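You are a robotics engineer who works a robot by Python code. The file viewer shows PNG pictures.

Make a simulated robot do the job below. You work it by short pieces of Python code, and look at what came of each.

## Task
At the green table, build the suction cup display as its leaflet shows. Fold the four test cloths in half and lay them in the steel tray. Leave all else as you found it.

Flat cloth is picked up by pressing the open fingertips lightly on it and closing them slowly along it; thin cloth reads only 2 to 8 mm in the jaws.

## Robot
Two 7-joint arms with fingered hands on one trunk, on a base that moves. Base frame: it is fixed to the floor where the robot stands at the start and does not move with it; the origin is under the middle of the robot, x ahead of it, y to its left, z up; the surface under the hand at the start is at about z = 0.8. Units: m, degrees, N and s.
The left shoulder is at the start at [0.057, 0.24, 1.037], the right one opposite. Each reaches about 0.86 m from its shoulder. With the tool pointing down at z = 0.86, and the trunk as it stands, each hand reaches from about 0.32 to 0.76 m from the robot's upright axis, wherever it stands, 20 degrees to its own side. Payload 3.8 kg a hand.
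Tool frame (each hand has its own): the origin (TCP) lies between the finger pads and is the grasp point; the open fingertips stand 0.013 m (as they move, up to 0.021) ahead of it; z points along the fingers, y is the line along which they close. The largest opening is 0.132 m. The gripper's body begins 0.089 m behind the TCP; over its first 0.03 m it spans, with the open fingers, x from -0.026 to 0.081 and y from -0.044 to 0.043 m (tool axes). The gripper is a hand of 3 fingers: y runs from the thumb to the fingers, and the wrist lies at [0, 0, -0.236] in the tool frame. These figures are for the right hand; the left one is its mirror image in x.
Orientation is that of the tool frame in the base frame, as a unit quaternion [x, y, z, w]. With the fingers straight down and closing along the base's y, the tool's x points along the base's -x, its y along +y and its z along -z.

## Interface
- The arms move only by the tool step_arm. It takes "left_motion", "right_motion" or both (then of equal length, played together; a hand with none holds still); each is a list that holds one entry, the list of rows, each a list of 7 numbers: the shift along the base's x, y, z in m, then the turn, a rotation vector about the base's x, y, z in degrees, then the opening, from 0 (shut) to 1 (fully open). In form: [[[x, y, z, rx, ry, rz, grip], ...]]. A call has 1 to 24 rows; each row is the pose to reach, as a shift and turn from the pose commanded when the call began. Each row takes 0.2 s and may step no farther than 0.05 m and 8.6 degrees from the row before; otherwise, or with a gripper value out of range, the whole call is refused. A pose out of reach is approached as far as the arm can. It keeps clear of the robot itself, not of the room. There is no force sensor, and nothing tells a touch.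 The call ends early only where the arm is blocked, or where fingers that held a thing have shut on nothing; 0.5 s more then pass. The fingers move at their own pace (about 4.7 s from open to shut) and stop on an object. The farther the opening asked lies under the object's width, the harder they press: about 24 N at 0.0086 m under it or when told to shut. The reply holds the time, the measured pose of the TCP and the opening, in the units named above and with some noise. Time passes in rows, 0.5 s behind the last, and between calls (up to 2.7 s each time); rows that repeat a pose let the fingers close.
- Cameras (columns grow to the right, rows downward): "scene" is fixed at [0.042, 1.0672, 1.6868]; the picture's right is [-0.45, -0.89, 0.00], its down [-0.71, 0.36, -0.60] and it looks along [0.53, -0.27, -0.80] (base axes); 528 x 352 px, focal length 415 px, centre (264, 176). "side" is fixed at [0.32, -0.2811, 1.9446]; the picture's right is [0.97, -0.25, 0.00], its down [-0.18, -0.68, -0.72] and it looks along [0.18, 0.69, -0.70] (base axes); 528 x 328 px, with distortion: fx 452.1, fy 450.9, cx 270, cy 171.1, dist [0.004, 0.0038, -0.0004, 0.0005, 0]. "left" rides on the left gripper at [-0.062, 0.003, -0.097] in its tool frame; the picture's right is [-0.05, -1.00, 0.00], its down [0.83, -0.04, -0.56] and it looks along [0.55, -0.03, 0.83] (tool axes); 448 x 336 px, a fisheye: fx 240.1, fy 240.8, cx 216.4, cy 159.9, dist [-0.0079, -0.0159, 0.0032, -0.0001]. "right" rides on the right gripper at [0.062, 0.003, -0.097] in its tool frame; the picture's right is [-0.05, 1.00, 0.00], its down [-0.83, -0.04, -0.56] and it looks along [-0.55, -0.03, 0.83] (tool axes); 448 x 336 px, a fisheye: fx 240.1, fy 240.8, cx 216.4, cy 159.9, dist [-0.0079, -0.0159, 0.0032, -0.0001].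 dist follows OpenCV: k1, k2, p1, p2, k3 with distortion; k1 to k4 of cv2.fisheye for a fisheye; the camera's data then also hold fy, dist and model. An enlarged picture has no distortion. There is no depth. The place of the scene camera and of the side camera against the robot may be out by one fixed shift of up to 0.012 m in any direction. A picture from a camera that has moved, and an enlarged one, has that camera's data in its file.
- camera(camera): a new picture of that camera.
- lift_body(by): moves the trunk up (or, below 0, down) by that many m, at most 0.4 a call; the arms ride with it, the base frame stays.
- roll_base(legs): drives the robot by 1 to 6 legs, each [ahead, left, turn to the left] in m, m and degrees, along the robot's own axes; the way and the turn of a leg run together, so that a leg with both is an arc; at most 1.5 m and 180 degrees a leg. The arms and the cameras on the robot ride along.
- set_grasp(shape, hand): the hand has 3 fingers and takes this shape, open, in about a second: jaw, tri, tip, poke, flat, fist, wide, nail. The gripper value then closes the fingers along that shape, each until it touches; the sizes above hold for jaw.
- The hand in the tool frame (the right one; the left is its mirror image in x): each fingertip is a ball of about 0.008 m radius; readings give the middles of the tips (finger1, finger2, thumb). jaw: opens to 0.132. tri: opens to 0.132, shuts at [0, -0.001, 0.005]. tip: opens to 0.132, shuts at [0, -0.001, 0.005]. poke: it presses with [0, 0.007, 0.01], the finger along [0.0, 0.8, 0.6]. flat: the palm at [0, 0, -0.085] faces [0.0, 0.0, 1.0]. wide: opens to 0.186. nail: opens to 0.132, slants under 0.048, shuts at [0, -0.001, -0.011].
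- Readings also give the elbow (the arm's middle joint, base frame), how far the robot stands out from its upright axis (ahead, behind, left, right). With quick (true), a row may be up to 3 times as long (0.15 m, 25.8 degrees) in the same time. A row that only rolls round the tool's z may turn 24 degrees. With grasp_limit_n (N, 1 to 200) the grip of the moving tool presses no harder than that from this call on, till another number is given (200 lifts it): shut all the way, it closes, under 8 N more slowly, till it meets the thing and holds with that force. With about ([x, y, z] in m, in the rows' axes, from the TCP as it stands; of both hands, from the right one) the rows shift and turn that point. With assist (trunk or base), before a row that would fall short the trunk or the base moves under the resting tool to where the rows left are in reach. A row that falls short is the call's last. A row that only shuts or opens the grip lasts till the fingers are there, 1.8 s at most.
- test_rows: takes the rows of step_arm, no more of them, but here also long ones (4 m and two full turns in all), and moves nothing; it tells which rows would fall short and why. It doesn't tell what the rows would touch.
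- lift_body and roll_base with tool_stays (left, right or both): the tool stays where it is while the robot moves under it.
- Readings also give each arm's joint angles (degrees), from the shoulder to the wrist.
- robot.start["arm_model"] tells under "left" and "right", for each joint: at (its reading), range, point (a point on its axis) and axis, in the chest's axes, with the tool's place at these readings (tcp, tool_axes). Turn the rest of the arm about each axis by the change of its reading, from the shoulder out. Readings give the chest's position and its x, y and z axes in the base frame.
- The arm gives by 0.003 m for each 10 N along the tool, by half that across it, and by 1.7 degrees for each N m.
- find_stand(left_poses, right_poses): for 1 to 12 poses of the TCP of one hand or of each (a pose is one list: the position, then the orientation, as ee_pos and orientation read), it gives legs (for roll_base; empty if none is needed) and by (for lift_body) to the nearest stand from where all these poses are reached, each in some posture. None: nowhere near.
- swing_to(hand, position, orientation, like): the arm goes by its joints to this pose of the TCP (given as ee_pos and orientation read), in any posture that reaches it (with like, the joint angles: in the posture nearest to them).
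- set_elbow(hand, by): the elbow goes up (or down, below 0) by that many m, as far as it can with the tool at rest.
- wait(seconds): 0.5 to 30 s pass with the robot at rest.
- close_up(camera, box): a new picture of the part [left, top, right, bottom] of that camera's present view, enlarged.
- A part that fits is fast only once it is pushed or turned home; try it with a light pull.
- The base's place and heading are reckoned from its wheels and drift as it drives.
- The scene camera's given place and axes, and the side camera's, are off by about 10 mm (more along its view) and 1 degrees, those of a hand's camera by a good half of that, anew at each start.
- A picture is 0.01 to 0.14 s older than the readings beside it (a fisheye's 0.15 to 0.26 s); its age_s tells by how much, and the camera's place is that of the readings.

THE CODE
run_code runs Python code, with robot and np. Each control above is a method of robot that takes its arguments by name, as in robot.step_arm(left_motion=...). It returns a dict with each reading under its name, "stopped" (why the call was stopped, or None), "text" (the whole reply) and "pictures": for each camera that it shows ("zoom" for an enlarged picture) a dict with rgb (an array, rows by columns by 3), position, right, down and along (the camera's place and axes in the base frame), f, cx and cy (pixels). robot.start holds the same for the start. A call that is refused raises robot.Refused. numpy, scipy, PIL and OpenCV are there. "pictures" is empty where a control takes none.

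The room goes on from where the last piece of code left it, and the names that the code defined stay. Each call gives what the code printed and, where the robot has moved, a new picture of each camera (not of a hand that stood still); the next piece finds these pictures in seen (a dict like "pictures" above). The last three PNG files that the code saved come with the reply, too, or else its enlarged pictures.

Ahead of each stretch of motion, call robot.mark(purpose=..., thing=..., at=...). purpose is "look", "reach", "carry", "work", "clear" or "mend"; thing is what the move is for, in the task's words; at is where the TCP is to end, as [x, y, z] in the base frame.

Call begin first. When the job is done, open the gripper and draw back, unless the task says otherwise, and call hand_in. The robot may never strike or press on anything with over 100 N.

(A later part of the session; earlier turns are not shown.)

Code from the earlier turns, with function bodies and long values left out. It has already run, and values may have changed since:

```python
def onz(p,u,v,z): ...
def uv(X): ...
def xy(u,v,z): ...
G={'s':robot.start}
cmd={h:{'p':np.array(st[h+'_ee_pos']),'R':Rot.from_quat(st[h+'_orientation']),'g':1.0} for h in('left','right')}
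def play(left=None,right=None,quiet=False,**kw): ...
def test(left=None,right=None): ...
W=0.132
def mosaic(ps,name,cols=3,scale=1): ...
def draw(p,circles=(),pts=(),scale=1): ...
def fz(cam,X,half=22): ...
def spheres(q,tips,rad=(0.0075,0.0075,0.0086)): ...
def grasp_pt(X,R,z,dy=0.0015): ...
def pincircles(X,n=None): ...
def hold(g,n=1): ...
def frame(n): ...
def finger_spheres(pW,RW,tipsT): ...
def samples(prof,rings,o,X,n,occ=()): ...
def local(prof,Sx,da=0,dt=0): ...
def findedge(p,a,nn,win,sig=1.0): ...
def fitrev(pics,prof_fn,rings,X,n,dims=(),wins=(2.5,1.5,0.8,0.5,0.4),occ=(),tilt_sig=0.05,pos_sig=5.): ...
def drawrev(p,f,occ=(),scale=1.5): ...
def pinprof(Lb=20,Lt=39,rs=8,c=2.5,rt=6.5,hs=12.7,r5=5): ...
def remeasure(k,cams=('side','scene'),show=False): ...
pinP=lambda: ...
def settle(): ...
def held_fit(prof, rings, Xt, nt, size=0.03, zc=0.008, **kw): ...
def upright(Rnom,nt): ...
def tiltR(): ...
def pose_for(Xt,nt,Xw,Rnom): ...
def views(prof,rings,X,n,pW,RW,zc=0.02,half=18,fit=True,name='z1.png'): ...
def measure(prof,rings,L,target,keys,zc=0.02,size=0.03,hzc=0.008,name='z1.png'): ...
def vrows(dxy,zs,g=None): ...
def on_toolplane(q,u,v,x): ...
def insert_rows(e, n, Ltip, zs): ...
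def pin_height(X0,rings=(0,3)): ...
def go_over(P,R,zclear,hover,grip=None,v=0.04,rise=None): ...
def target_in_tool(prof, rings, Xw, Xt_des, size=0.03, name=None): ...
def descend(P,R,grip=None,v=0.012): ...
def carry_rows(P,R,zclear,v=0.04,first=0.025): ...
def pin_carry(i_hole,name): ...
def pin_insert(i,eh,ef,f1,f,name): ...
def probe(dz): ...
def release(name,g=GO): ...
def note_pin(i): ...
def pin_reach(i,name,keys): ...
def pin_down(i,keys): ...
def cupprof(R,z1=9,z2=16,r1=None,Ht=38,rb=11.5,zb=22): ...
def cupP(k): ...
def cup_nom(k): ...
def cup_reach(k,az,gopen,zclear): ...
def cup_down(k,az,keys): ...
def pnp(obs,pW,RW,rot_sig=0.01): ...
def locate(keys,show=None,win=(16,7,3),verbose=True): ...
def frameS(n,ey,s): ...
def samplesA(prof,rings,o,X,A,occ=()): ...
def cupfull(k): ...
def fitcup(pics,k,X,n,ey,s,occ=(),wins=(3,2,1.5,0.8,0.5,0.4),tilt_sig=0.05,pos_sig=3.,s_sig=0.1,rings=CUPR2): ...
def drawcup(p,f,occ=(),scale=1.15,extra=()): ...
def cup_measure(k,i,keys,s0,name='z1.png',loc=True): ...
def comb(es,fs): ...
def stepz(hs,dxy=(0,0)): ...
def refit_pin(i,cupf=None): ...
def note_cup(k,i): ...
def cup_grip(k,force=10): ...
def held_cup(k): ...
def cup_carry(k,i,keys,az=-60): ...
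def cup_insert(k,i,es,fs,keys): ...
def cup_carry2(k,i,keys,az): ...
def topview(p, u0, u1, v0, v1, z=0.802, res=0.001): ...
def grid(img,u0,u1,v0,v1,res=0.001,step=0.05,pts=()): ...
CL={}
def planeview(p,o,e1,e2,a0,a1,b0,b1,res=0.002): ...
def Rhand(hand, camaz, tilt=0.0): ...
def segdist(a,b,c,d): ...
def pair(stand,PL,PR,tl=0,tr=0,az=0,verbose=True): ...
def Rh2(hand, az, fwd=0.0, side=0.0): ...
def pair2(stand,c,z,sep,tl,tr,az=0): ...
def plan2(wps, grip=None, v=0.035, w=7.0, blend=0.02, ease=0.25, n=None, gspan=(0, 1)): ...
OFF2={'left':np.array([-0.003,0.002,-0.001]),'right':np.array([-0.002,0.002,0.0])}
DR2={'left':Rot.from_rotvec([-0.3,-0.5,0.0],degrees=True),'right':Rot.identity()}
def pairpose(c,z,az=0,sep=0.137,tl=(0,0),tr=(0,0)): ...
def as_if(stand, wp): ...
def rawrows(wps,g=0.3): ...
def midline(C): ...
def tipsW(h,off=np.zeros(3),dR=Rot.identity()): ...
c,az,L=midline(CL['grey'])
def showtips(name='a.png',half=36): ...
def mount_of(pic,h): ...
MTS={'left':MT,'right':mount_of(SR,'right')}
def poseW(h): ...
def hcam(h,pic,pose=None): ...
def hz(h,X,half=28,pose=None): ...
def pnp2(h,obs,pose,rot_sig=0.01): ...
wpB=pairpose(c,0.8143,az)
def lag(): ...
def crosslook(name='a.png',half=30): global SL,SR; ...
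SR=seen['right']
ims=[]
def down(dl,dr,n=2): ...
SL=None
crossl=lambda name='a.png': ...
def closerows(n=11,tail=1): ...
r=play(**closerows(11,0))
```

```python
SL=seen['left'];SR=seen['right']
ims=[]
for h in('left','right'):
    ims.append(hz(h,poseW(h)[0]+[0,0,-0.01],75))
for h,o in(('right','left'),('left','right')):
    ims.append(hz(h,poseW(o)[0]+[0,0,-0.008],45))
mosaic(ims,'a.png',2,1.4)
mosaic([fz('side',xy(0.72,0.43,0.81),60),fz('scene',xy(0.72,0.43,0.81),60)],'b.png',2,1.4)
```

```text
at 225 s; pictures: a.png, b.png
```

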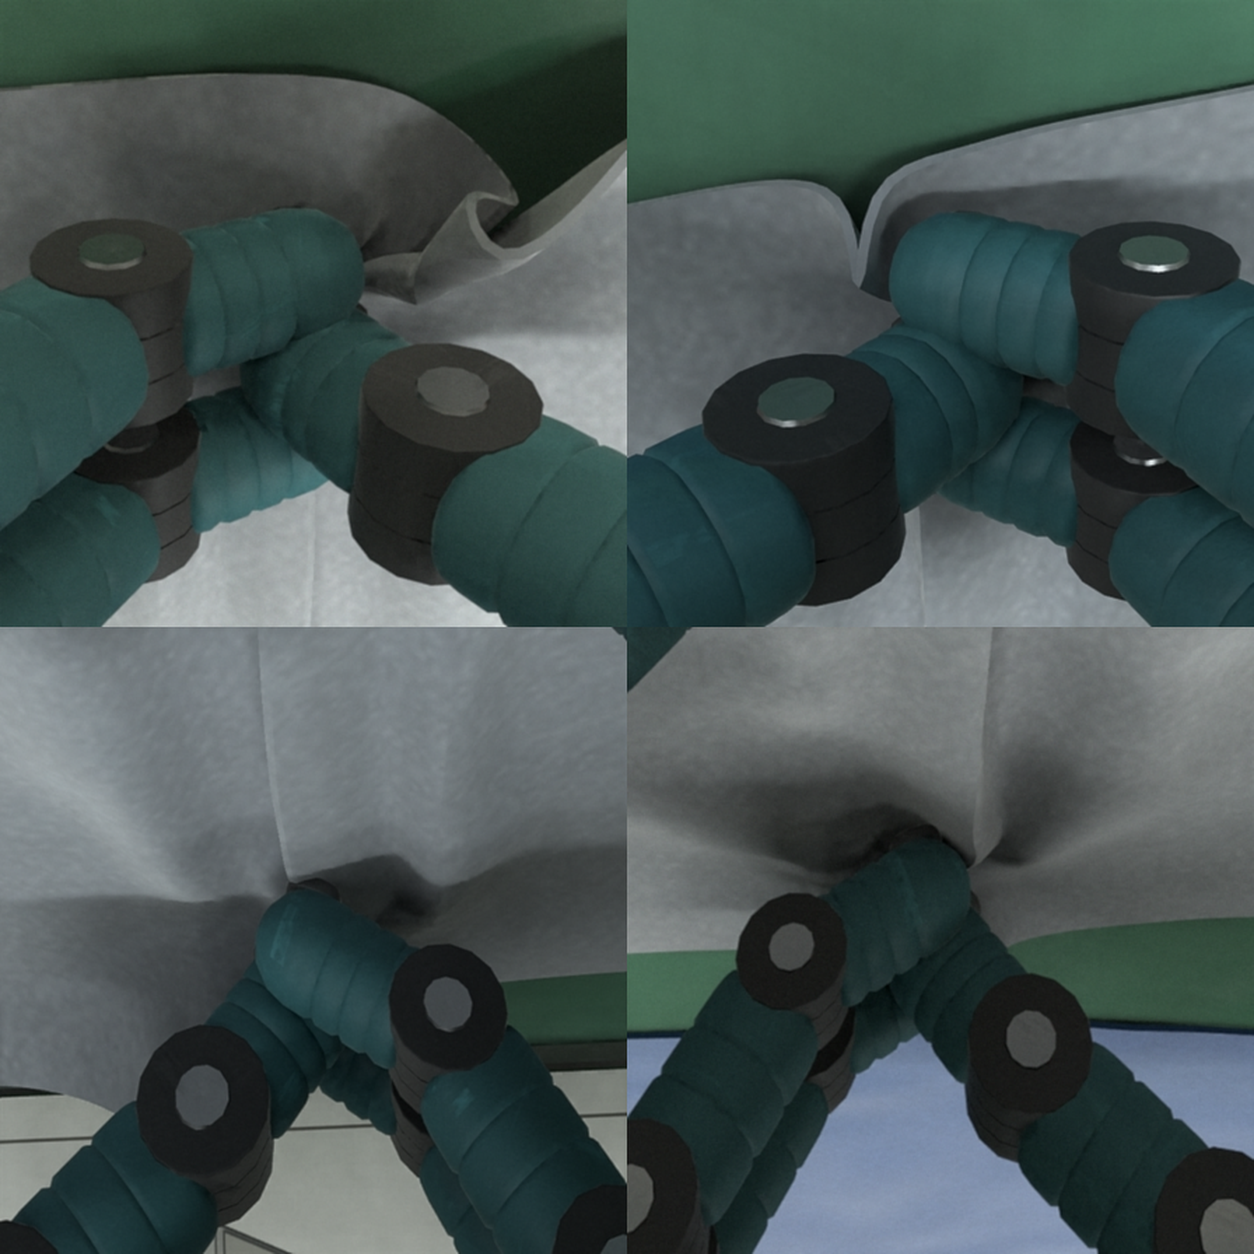

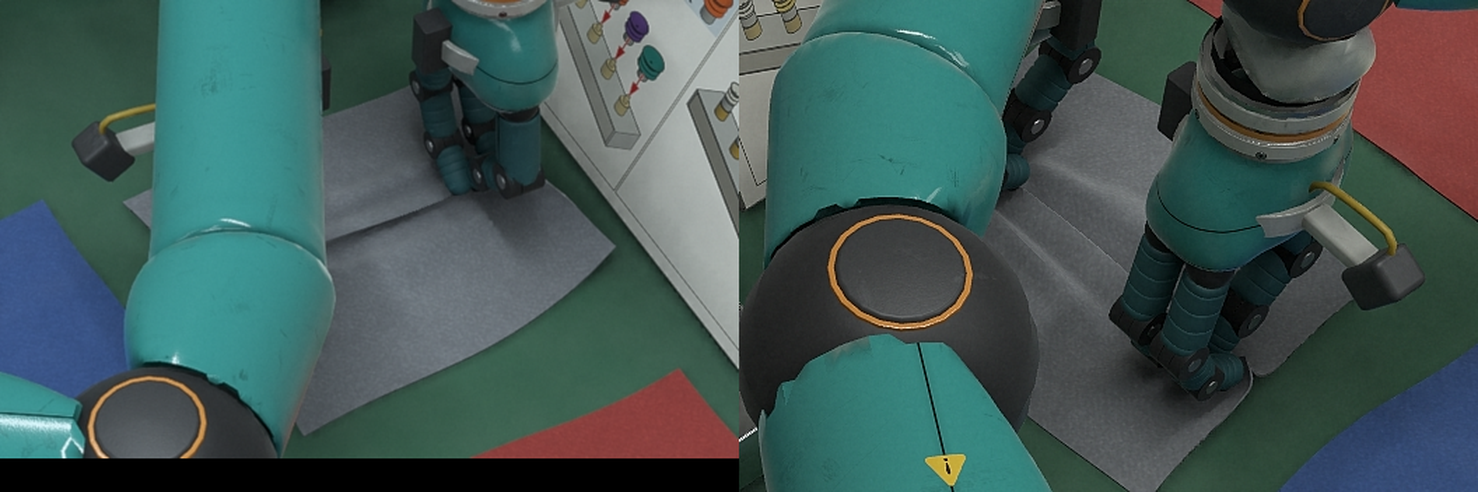

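```python
wps=[pairpose(c,0.86,az),pairpose(c,0.915,az,tl=(1,4),tr=(1.5,-3))]
rows=plan2(wps,v=0.016,ease=0.25)
print(len(rows['left']),test(**rows))
robot.mark(purpose='work',thing='grey test cloth (lift by its midline so it folds in half)',at=[float(x) for x in wps[-1][0]])
r=play(**rows);lag()
mosaic([fz('side',xy(0.72,0.43,0.86),60),fz('scene',xy(0.72,0.43,0.86),60)],'b.png',2,1.4)
```

```text
9 True
!!! STOPPED stopped in row 9 (left hand): the held thing left the tool; the commanded pose is now the measured one
t 226.7 stopped stopped in row 9 (left hand): the held thing left the tool; the commanded pose is now the measured one | left p [0.6689 0.6019 0.9149] (cmd [0.6689 0.6019 0.9149]) z-axis [ 0.021 -0.058 -0.998] w 0.0000 q [131  19 -74  38 -84  96 -32] elbow(uv) [0.62 0.69 1.1 ] | right p [0.5385 0.5746 0.9162] (cmd [0.5385 0.5746 0.9162]) z-axis [ 0.014  0.051 -0.999] w 0.0000 q [121  58 -68 102 102 -96 -27] elbow(uv) [0.48 0.18 1.1 ] | base [0.0401, 0.6576, -0.1] chest [0.089, 0.6599, 1.0357]
left lag mm [0. 0. 0.] tips [[-11.1, 3.1, 3.4], [12.4, 4.3, 3.5], [-0.4, -1.3, 1.2]] w 0.0
right lag mm [0. 0. 0.] tips [[12.1, 0.8, 1.8], [-12.3, 0.9, 1.6], [0.4, 3.6, -1.0]] w 0.0
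at 227 s; pictures: scene, right, left, side, b.png
```

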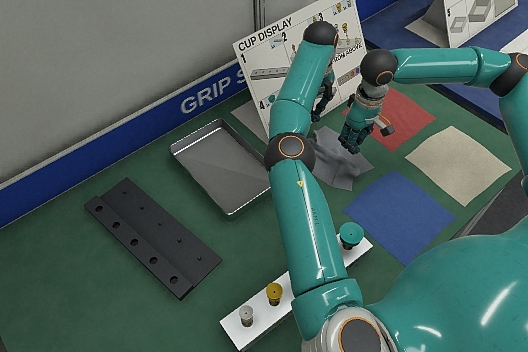

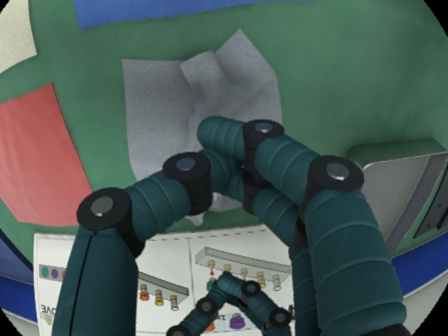

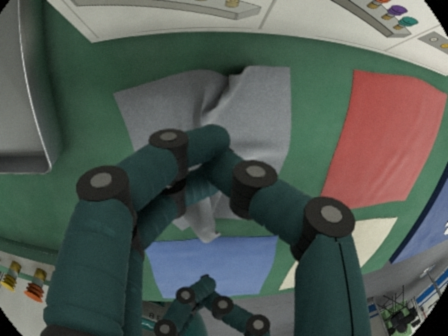

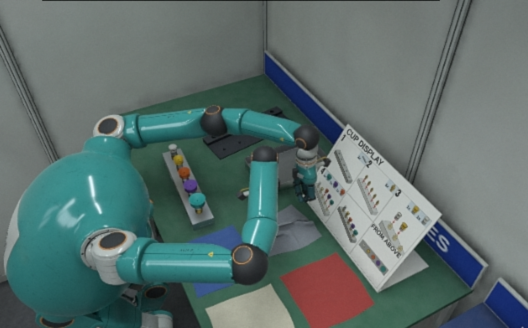

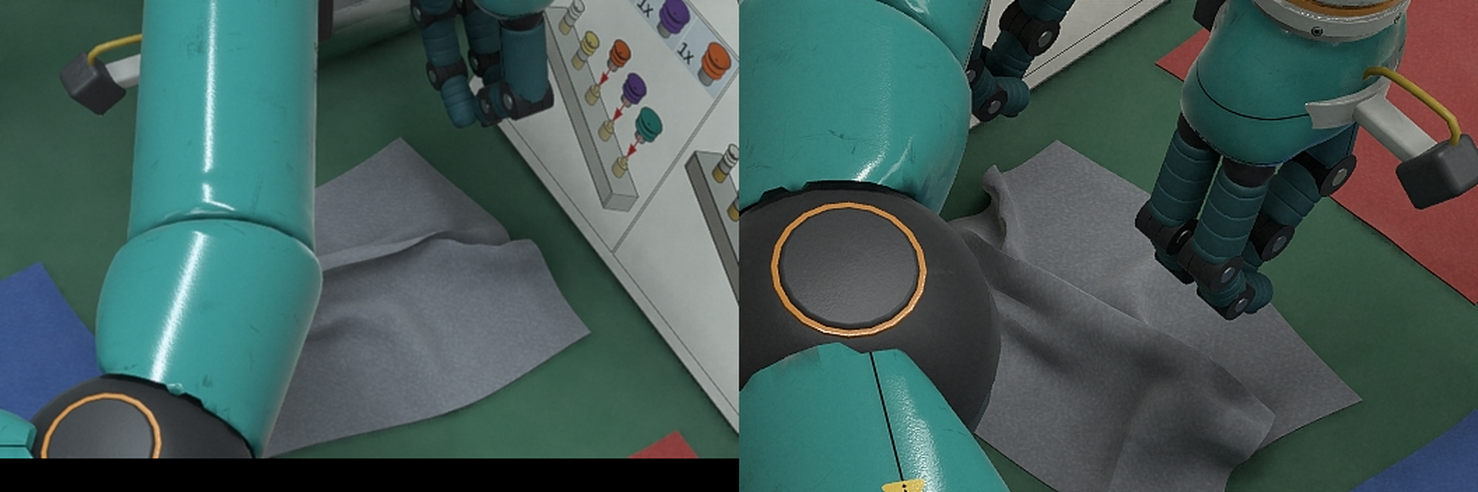

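```python
SLp,SRp=SL,SR   # pictures at the pinch
# corners at the pinch
pl=(np.array([0.6684,0.6008,0.8152])+OFF2['left'],DR2['left']*(wpB[1]));pr=(np.array([0.5382,0.5748,0.817])+OFF2['right']+xy(0.0047,0.001,-0.007),wpB[3])
ql=hcam('left',SLp,pl);qr=hcam('right',SRp,pr)
print('far',uv(onz(ql,65,108,0.802)).round(4),uv(onz(ql,366,88,0.802)).round(4),'near',uv(onz(qr,357,77,0.802)).round(4),uv(onz(qr,42,135,0.802)).round(4))
print(CL['grey'])
SL=seen['left'];SR=seen['right']
MTS['right']['t']=MTS['right']['t']+wpB[3].inv().apply(xy(0.0047,0.001,-0.007))
print(MTS['right']['t'])
a=hz('left',xy(0.73,0.43,0.805),110);b=hz('right',xy(0.70,0.43,0.805),110)
mosaic([a,b],'a.png',2,1.7)
B=(0.58,0.86,0.29,0.57)
mosaic([grid(topview(q,*B,res=0.0005),*B,res=0.0005) for q in(a,b,fz('side',xy(0.72,0.43,0.80),70),fz('scene',xy(0.72,0.43,0.80),70))],'b.png',2,1)
```

```text
far [0.8147 0.5118 0.802 ] [0.825  0.3561 0.802 ] near [0.6198 0.5118 0.802 ] [0.6309 0.3413 0.802 ]
[[0.8201 0.5254]
 [0.8113 0.3315]
 [0.6144 0.3426]
 [0.6242 0.5378]]
[ 0.0568  0.0045 -0.0897]
at 227 s; pictures: a.png, b.png
```

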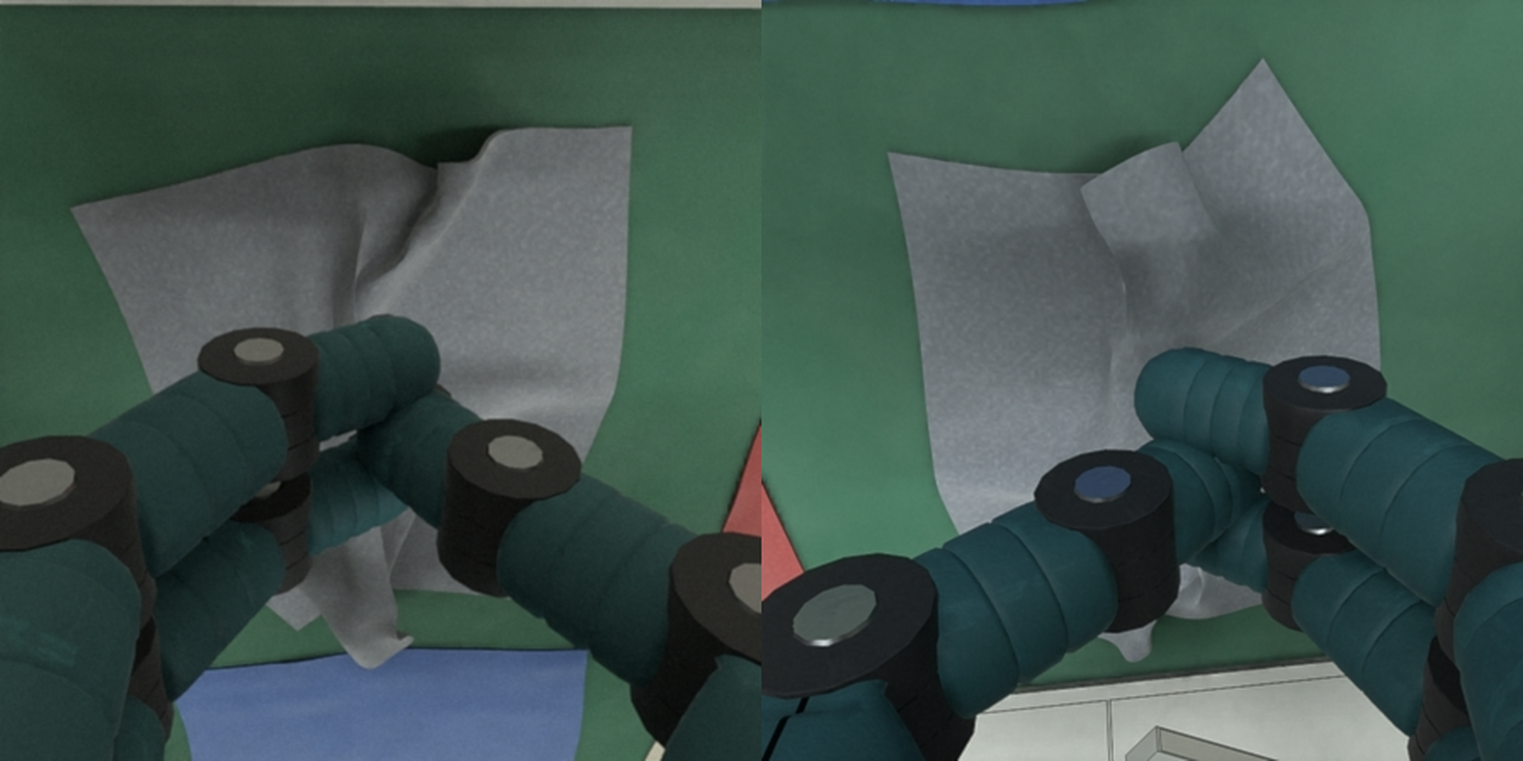

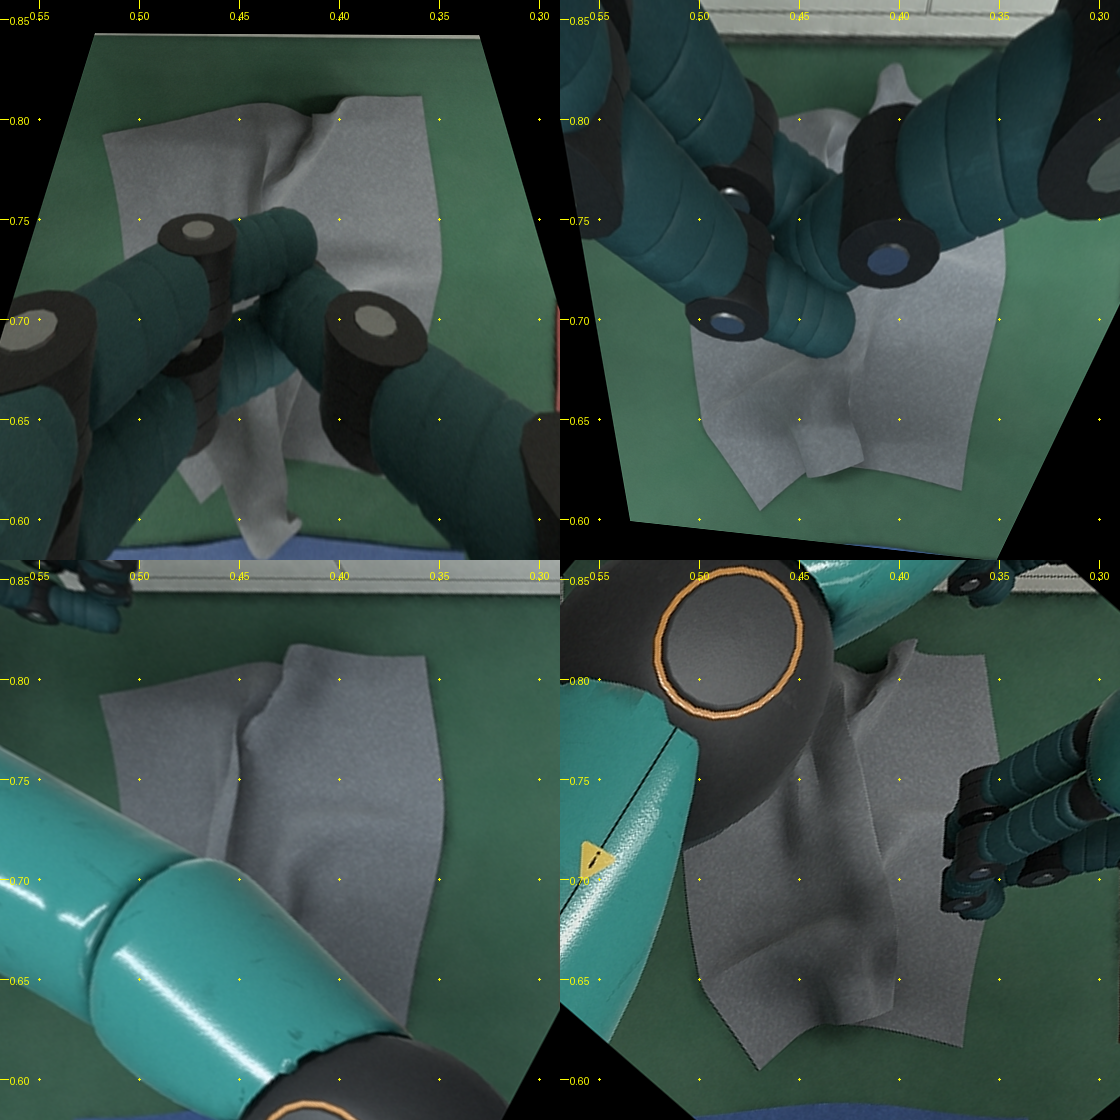

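```python
OFF2['left'][2]=-0.0011;OFF2['right'][2]=-0.0032
c=np.array([0.713,0.433]);az=1.0;SEP=0.135
PT=dict(tl=(0,-0.3),tr=(0,-1.0))
G0=0.042/W
cmd['left']['g']=cmd['right']['g']=0.
r1=plan2([pairpose(c,0.86,az,SEP,**PT),pairpose(c,0.826,az,SEP,**PT)],grip=G0,v=0.014,ease=0.15,n=10,gspan=(0,0.6))
r2=rawrows([pairpose(c,z,az,SEP,**PT) for z in(0.819,0.8145,0.812,0.811)],g=G0)
rows={h:r1[h]+r2[h] for h in r1}
print(np.round(rows['left'],4)[:,[2,6]].T,test(**rows))
robot.mark(purpose='mend',thing='grey test cloth (grip its midline anew after it slipped)',at=[float(x) for x in pairpose(c,0.811,az,SEP)[0]])
r=play(**rows);lag()
def look4(name='a.png',own=85,cross=55):
    ims=[hz(h,poseW(h)[0]+[0,0,-0.01],own) for h in('left','right')]+[hz(h,poseW(o)[0]+[0,0,-0.004],cross) for h,o in(('right','left'),('left','right'))]
    mosaic(ims,name,2,1.3)
look4()
```

```text
[[-0.0034 -0.0129 -0.0232 -0.0334 -0.0437 -0.0541 -0.0645 -0.0748 -0.0843 -0.0878 -0.0948 -0.0993 -0.1018 -0.1028]
 [ 0.053   0.1061  0.1591  0.2121  0.2652  0.3182  0.3182  0.3182  0.3182  0.3182  0.3182  0.3182  0.3182  0.3182]] True
t 229.9 stopped None | left p [0.6621 0.6036 0.8147] (cmd [0.6622 0.6036 0.8121]) z-axis [-0.01   0.015 -1.   ] w 0.0418 q [123  16 -78  39 -87  91 -27] elbow(uv) [0.62 0.68 1.05] | right p [0.5367 0.5668 0.8174] (cmd [0.5364 0.5673 0.8142]) z-axis [ 0.001  0.012 -1.   ] w 0.0432 q [112  56 -73 105  93 -89 -30] elbow(uv) [0.48 0.18 1.06] | base [0.0401, 0.6576, -0.1] chest [0.0883, 0.6598, 1.0362]
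left lag mm [-0.11 -0.01  2.59] tips [[-11.9, 29.9, 5.4], [11.5, 28.4, 4.3], [-0.3, -29.4, 4.3]] w 0.0418
right lag mm [ 0.13 -0.56  3.18] tips [[11.9, 29.5, 5.4], [-12.2, 29.5, 4.7], [-0.1, -29.4, 3.5]] w 0.0432
at 230 s; pictures: scene, right, left, side, a.png
```

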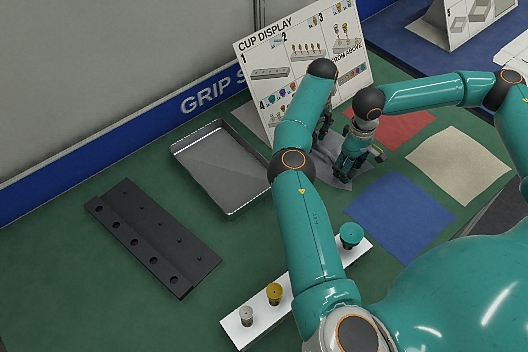

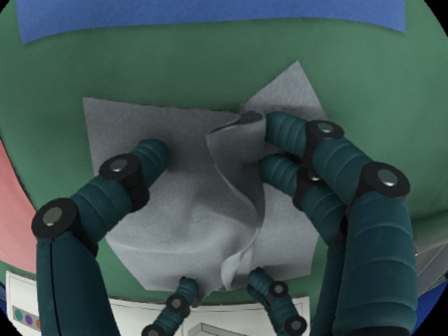

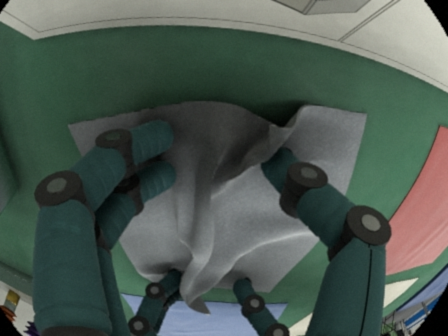

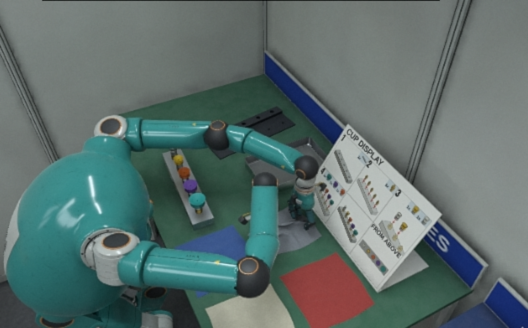

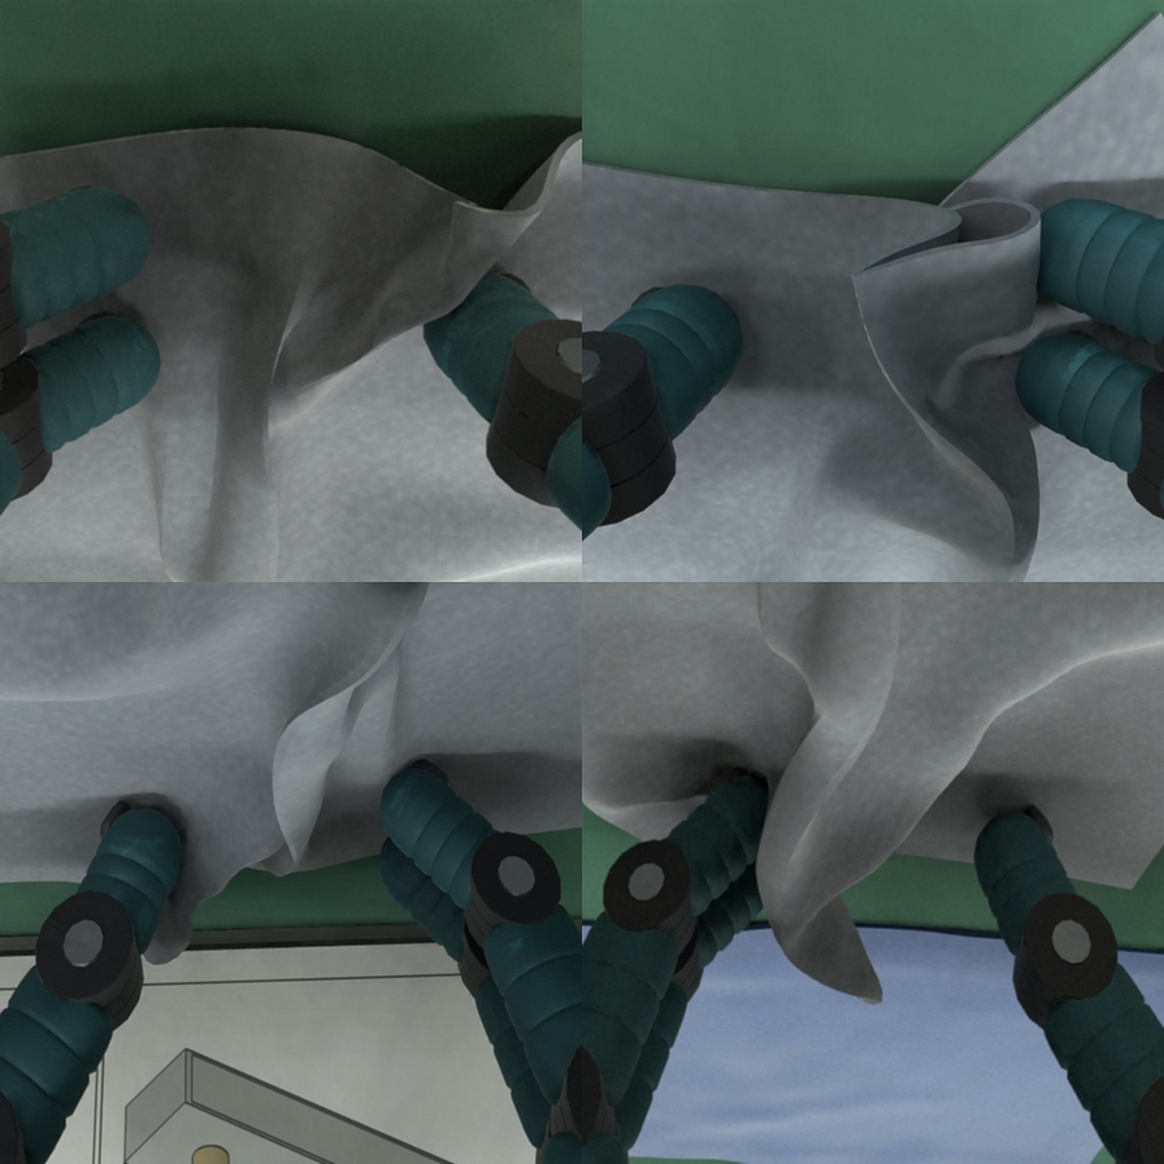

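```python
def gaprows(w1,n,w1r=None):
    out={}
    for h in('left','right'):
        g=cmd[h]['g'];g1=(w1 if h=='left' or w1r is None else w1r)/W;out[h]=[[0,0,0,0,0,0,float(g+(g1-g)*(i+1)/n)] for i in range(n)]
    return out
r=play(**gaprows(0.007,10));lag();look4()
```

```text
t 234.2 stopped None | left p [0.6621 0.6034 0.8129] (cmd [0.6622 0.6036 0.8121]) z-axis [-0.012  0.013 -1.   ] w 0.0101 q [123  16 -78  39 -87  90 -26] elbow(uv) [0.62 0.68 1.05] | right p [0.5367 0.5673 0.8156] (cmd [0.5364 0.5673 0.8142]) z-axis [-0.002  0.018 -1.   ] w 0.0070 q [112  56 -73 105  93 -89 -30] elbow(uv) [0.48 0.18 1.05] | base [0.0401, 0.6576, -0.1] chest [0.0886, 0.6598, 1.0361]
left lag mm [-0.15 -0.2   0.79] tips [[-11.9, 8.7, 3.1], [12.3, 8.5, 2.5], [-0.1, -6.6, 0.5]] w 0.0101
right lag mm [ 0.24 -0.08  1.38] tips [[12.0, 8.6, 2.8], [-12.6, 7.7, 3.2], [0.8, -4.2, 0.8]] w 0.007
at 234 s; pictures: scene, right, left, side, a.png
```

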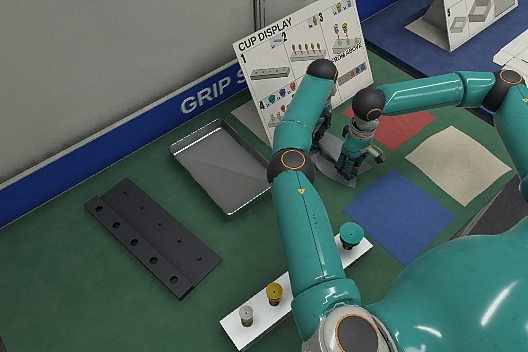

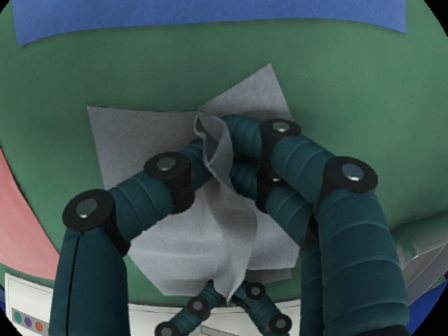

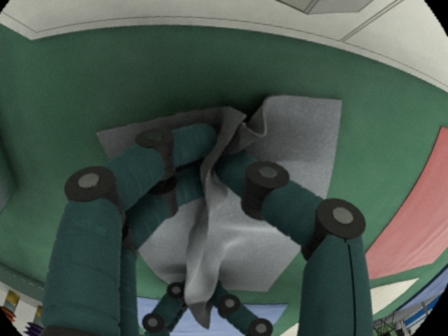

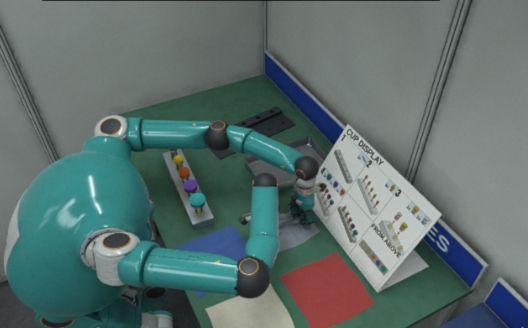

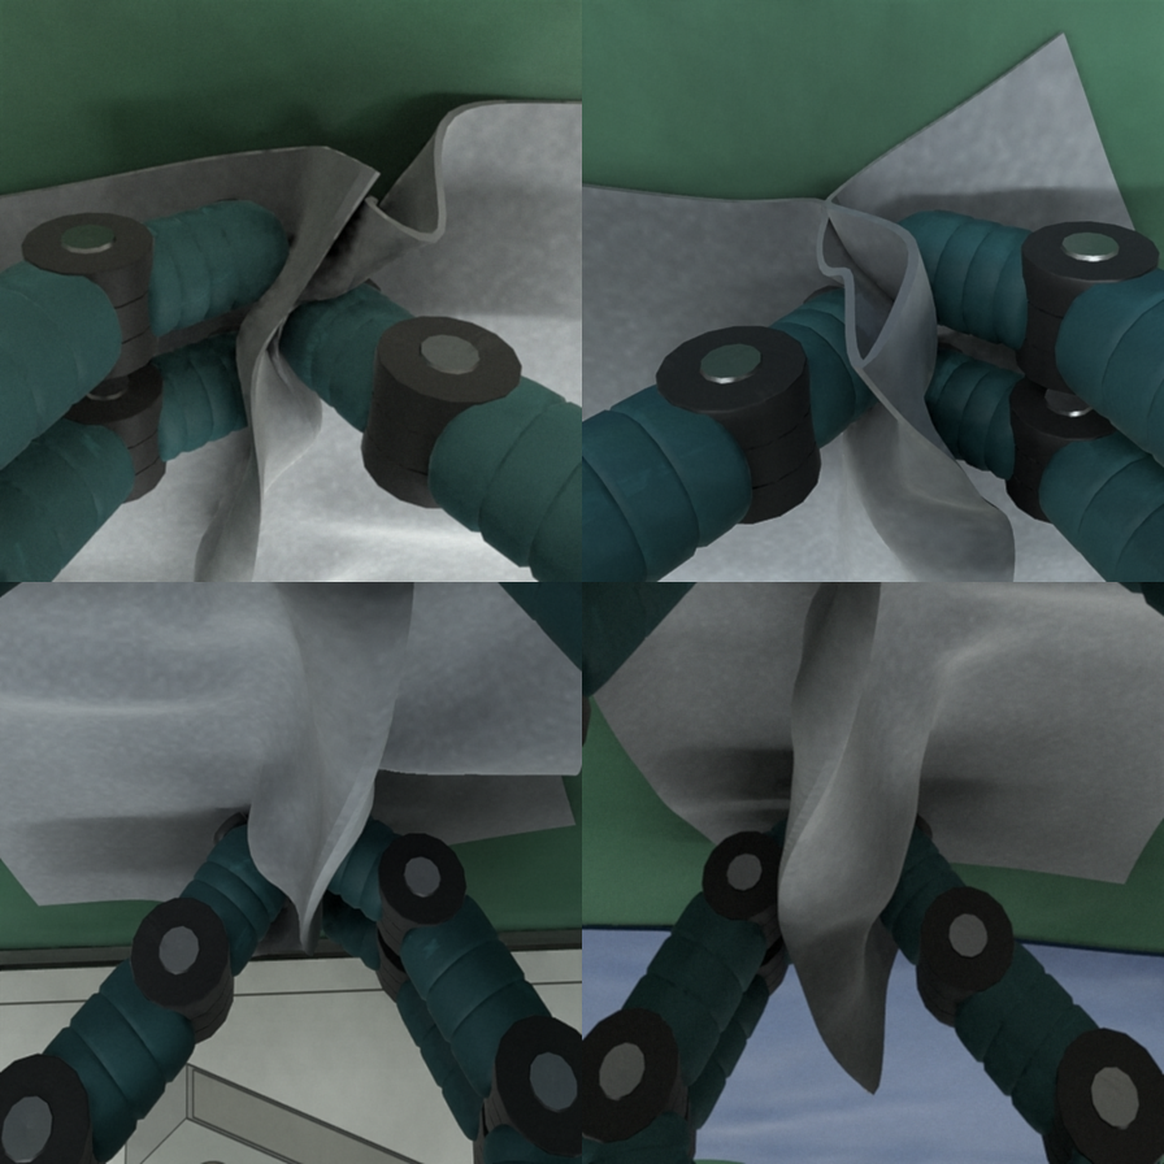

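```python
def tops(B,name='b.png',cams=('left','right','side','scene'),res=0.0005,z=0.802,pts=()):
    X=xy((B[0]+B[1])/2,(B[2]+B[3])/2,z);ims=[]
    for cam in cams:
        if cam in('left','right'): q=hcam(cam,robot.camera(camera=cam)['pictures'][cam])
        else: q=fz(cam,X,75)
        ims.append(grid(topview(q,*B,z=z,res=res),*B,res=res,pts=pts))
    mosaic(ims,name,2,1)
pp=[tuple(uv(poseW(h)[0])[:2]) for h in('left','right')];print(pp)
tops((0.58,0.86,0.29,0.57),pts=pp)
```

```text
[(np.float64(0.7803209603398972), np.float64(0.434977328822441)), (np.float64(0.6457333431639884), np.float64(0.43274333674626936))]
at 234 s; pictures: b.png
```

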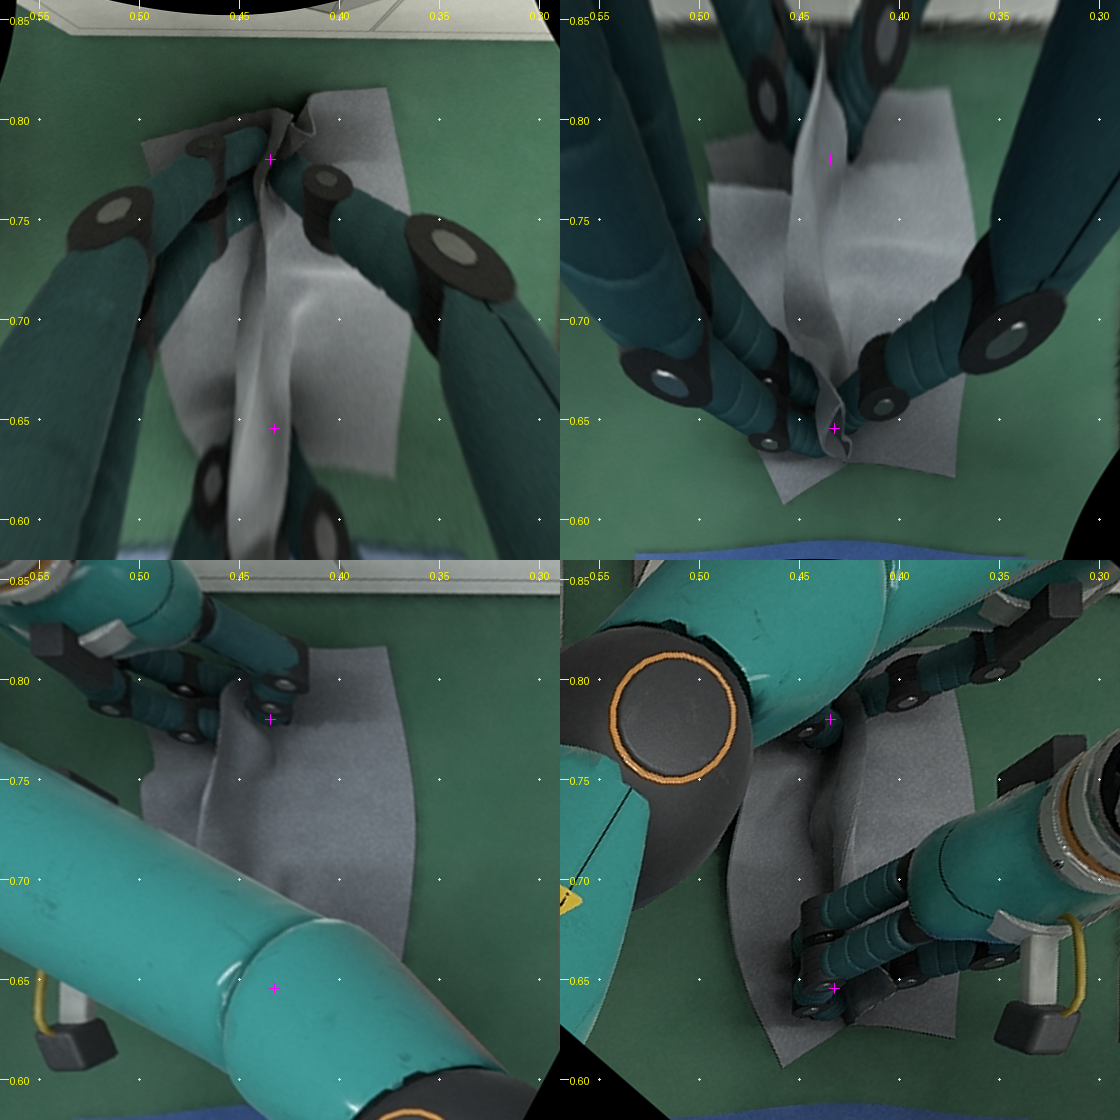

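```python
GP=0.002/W
pre={h:[[0,0,0,0,0,0,GP]] for h in('left','right')}
cmd['left']['g']=cmd['right']['g']=GP
wps=[pairpose(c,0.85,az,SEP,**PT),pairpose(c,0.905,az,SEP,tl=(1,3),tr=(1.5,-3))]
rows=plan2(wps,v=0.014,ease=0.3);rows={h:pre[h]+rows[h] for h in rows}
print(len(rows['left']),test(**rows))
robot.mark(purpose='work',thing='grey test cloth (lift by its midline so it folds in half)',at=[float(x) for x in wps[-1][0]])
r=play(**rows);lag();look4(own=110,cross=80)
mosaic([fz('side',xy(0.72,0.43,0.86),60),fz('scene',xy(0.72,0.43,0.86),60)],'b.png',2,1.4)
```

```text
11 True
t 237.1 stopped None | left p [0.6622 0.6035 0.9058] (cmd [0.6622 0.6036 0.906 ]) z-axis [ 0.021 -0.04  -0.999] w 0.0055 q [130  21 -74  42 -84  95 -25] elbow(uv) [0.62 0.7  1.1 ] | right p [0.5362 0.5672 0.9084] (cmd [0.5364 0.5673 0.9083]) z-axis [ 0.009  0.056 -0.998] w 0.0026 q [120  59 -68 104 102 -95 -31] elbow(uv) [0.47 0.18 1.1 ] | base [0.0401, 0.6576, -0.1] chest [0.0891, 0.6596, 1.0354]
left lag mm [-0.03 -0.12 -0.25] tips [[-12.6, 7.5, 3.3], [11.3, 6.8, 3.0], [0.6, -5.7, 1.0]] w 0.0055
right lag mm [-0.27 -0.06  0.15] tips [[12.1, 6.8, 5.1], [-11.7, 6.8, 3.9], [-0.3, -3.8, 1.3]] w 0.0026
at 237 s; pictures: scene, right, left, side, a.png, b.png
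```

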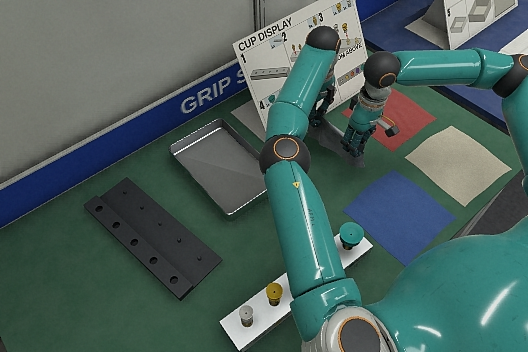

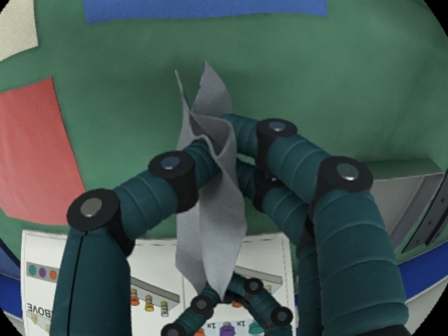

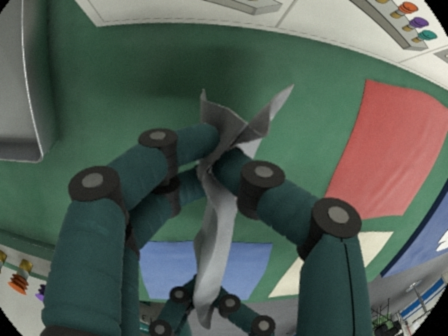

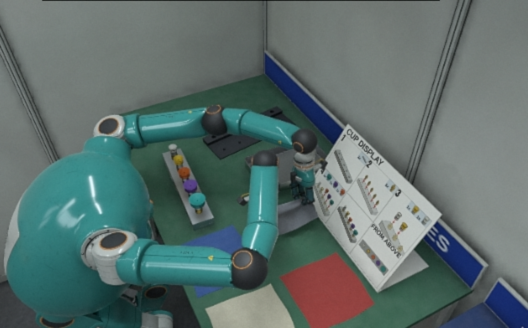

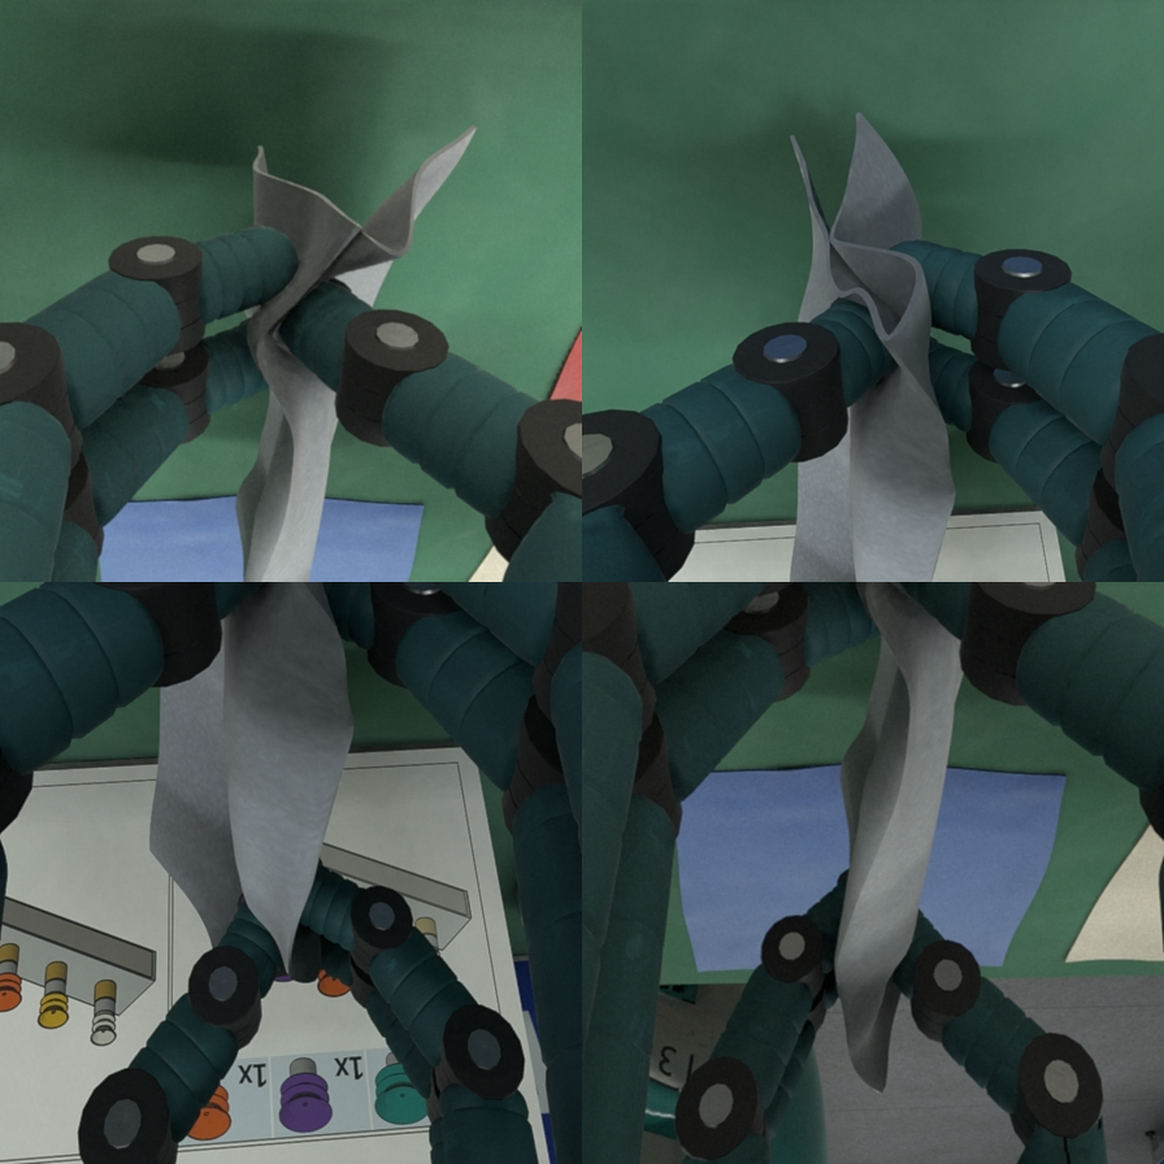

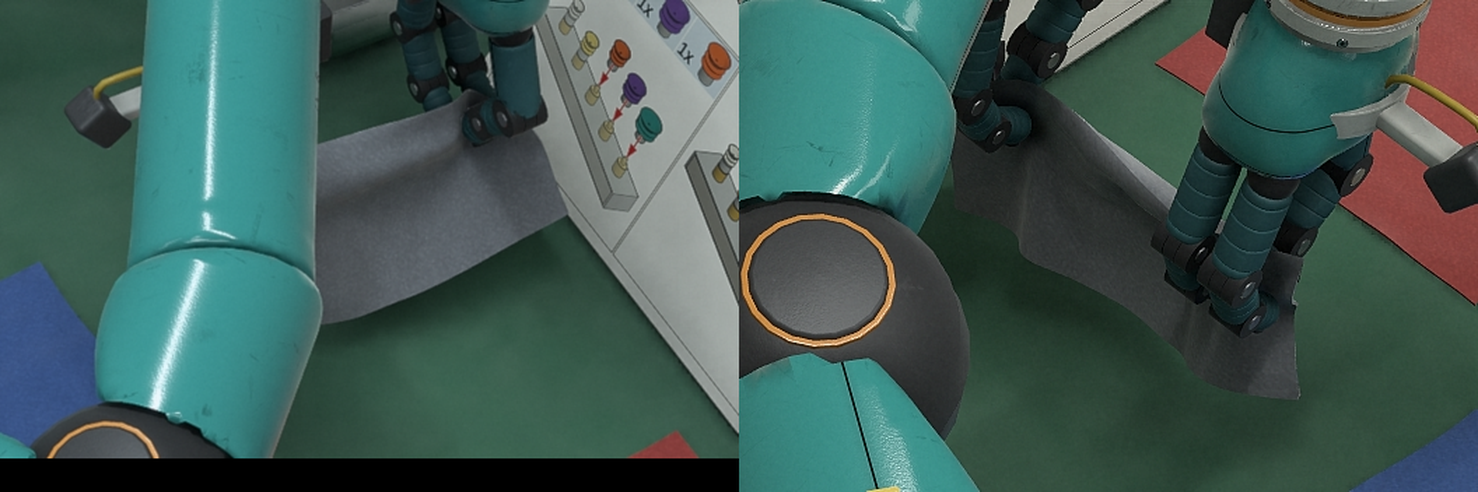

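```python
bx,by,bh=G['s']['robot x, y, heading'];stn=(*uv([bx,by,0])[:2],bh-13.3)
for tl,tr in[((4,14),(6,-11)),((4,14),(6,-4)),((4,16),(8,0)),((5,20),(8,4)),((2,8),(4,-4))]:
    print(tl,tr,[pair2(stn,cc,z,SEP,tl,tr,-1) for cc,z in(((0.845,0.62),0.915),((0.848,0.66),0.86),((0.848,0.70),0.82),((0.848,0.71),0.90))])
def laypath(tl,tr,cu=0.848,v1=0.697,z1=0.821,az=-1):
    f=lambda a:dict(tl=tuple(a*np.array(tl)),tr=tuple(a*np.array(tr)))
    return [pairpose((0.725,0.52),0.925,0,SEP,**f(0.6)),pairpose((0.77,0.60),0.928,az,SEP,**f(0.9)),pairpose((cu-0.004,0.622),0.915,az,SEP,**f(1)),pairpose((cu,v1-0.068),z1+0.056,az,SEP,**f(1))],[pairpose((cu,v1+dv),z1+dz,az,SEP,**f(1)) for dv,dz in((-0.05,0.043),(-0.03,0.030),(-0.012,0.013),(0,0))]
for tl,tr in[((4,14),(6,-11)),((4,14),(6,-4)),((4,16),(8,0))]:
    A,B=laypath(tl,tr)
    print(tl,tr,test(**rawrows(A+B+[pairpose((0.848,0.70),0.89,-1,SEP,tl=tl,tr=tr)],GP)))
```

```text
(4, 14) (6, -11) [(48, np.float64(0.0), 60, np.float64(0.0), np.float64(0.164)), (56, np.float64(0.0), 55, np.float64(0.0), np.float64(0.164)), (60, np.float64(0.0), 47, np.float64(0.0), np.float64(0.164)), (57, np.float64(0.0), 40, np.float64(0.0), np.float64(0.16))]
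(4, 14) (6, -4) [(48, np.float64(0.0), 55, np.float64(0.0), np.float64(0.145)), (56, np.float64(0.0), 48, np.float64(0.0), np.float64(0.146)), (60, np.float64(0.0), 37, np.float64(0.0), np.float64(0.144)), (57, np.float64(0.0), 25, np.float64(0.0), np.float64(0.141))]
(4, 16) (8, 0) [(50, np.float64(0.0), 55, np.float64(0.0), np.float64(0.145)), (56, np.float64(0.0), 48, np.float64(0.0), np.float64(0.145)), (60, np.float64(0.0), 36, np.float64(0.0), np.float64(0.142)), (58, np.float64(0.0), 22, np.float64(0.1), np.float64(0.139))]
(5, 20) (8, 4) [(54, np.float64(0.0), 51, np.float64(0.0), np.float64(0.144)), (59, np.float64(0.0), 43, np.float64(0.0), np.float64(0.143)), (62, np.float64(0.0), 27, np.float64(0.0), np.float64(0.14)), (60, np.float64(0.0), 11, np.float64(3.8), np.float64(0.141))]
(2, 8) (4, -4) [(38, np.float64(0.0), 51, np.float64(0.0), np.float64(0.124)), (49, np.float64(0.0), 44, np.float64(0.0), np.float64(0.126)), (54, np.float64(0.0), 31, np.float64(0.0), np.float64(0.125)), (51, np.float64(0.0), 11, np.float64(1.4), np.float64(0.122))]
(4, 14) (6, -11) True
(4, 14) (6, -4) True
(4, 16) (8, 0) True
at 237 s; pictures: scene, side
```

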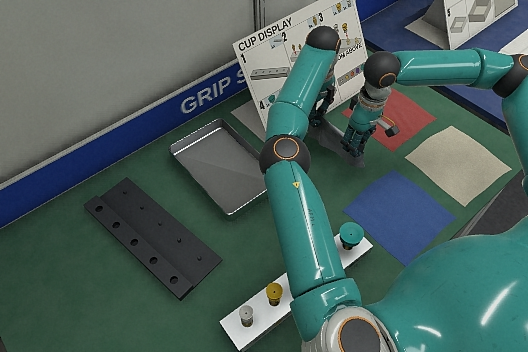

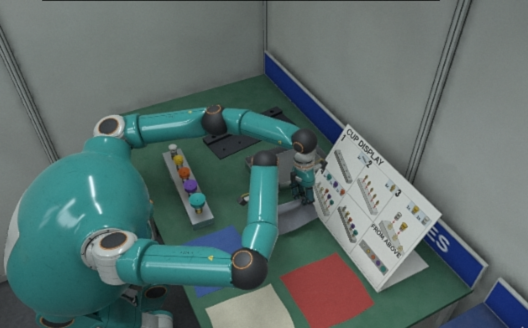

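```python
TLAY=dict(tl=(3,12),tr=(5,-5))
A,B=laypath(TLAY['tl'],TLAY['tr'],cu=0.856)
rows=plan2(A,v=0.025,ease=0.22,blend=0.025)
print(len(rows['left']),test(**rows))
robot.mark(purpose='carry',thing='folded grey test cloth to the steel tray',at=[float(x) for x in B[-1][0]])
r=play(**rows);lag();look4(own=110,cross=80)
mosaic([fz('side',xy(0.85,0.65,0.84),60),fz('scene',xy(0.85,0.65,0.84),60)],'b.png',2,1.4)
```

```text
16 True
t 240.9 stopped None | left p [0.7569 0.8249 0.8777] (cmd [0.7569 0.825  0.8779]) z-axis [ 0.082 -0.183 -0.98 ] w 0.0055 q [120  42 -70  38 -84  89 -55] elbow(uv) [0.66 0.82 1.07] | right p [0.6303 0.7927 0.8803] (cmd [0.63   0.7933 0.8803]) z-axis [ 0.071  0.102 -0.992] w 0.0026 q [128  15 -72  47  92 -89 -42] elbow(uv) [0.55 0.41 1.08] | base [0.0401, 0.6576, -0.1] chest [0.0892, 0.6596, 1.0352]
left lag mm [ 0.02 -0.07 -0.19] tips [[-12.6, 7.5, 3.3], [12.0, 6.6, 3.8], [0.6, -5.7, 1.0]] w 0.0055
right lag mm [ 0.15 -0.61  0.01] tips [[12.1, 6.8, 5.1], [-11.7, 6.8, 3.9], [-0.3, -3.8, 1.3]] w 0.0026
at 241 s; pictures: scene, right, left, side, a.png, b.png
```

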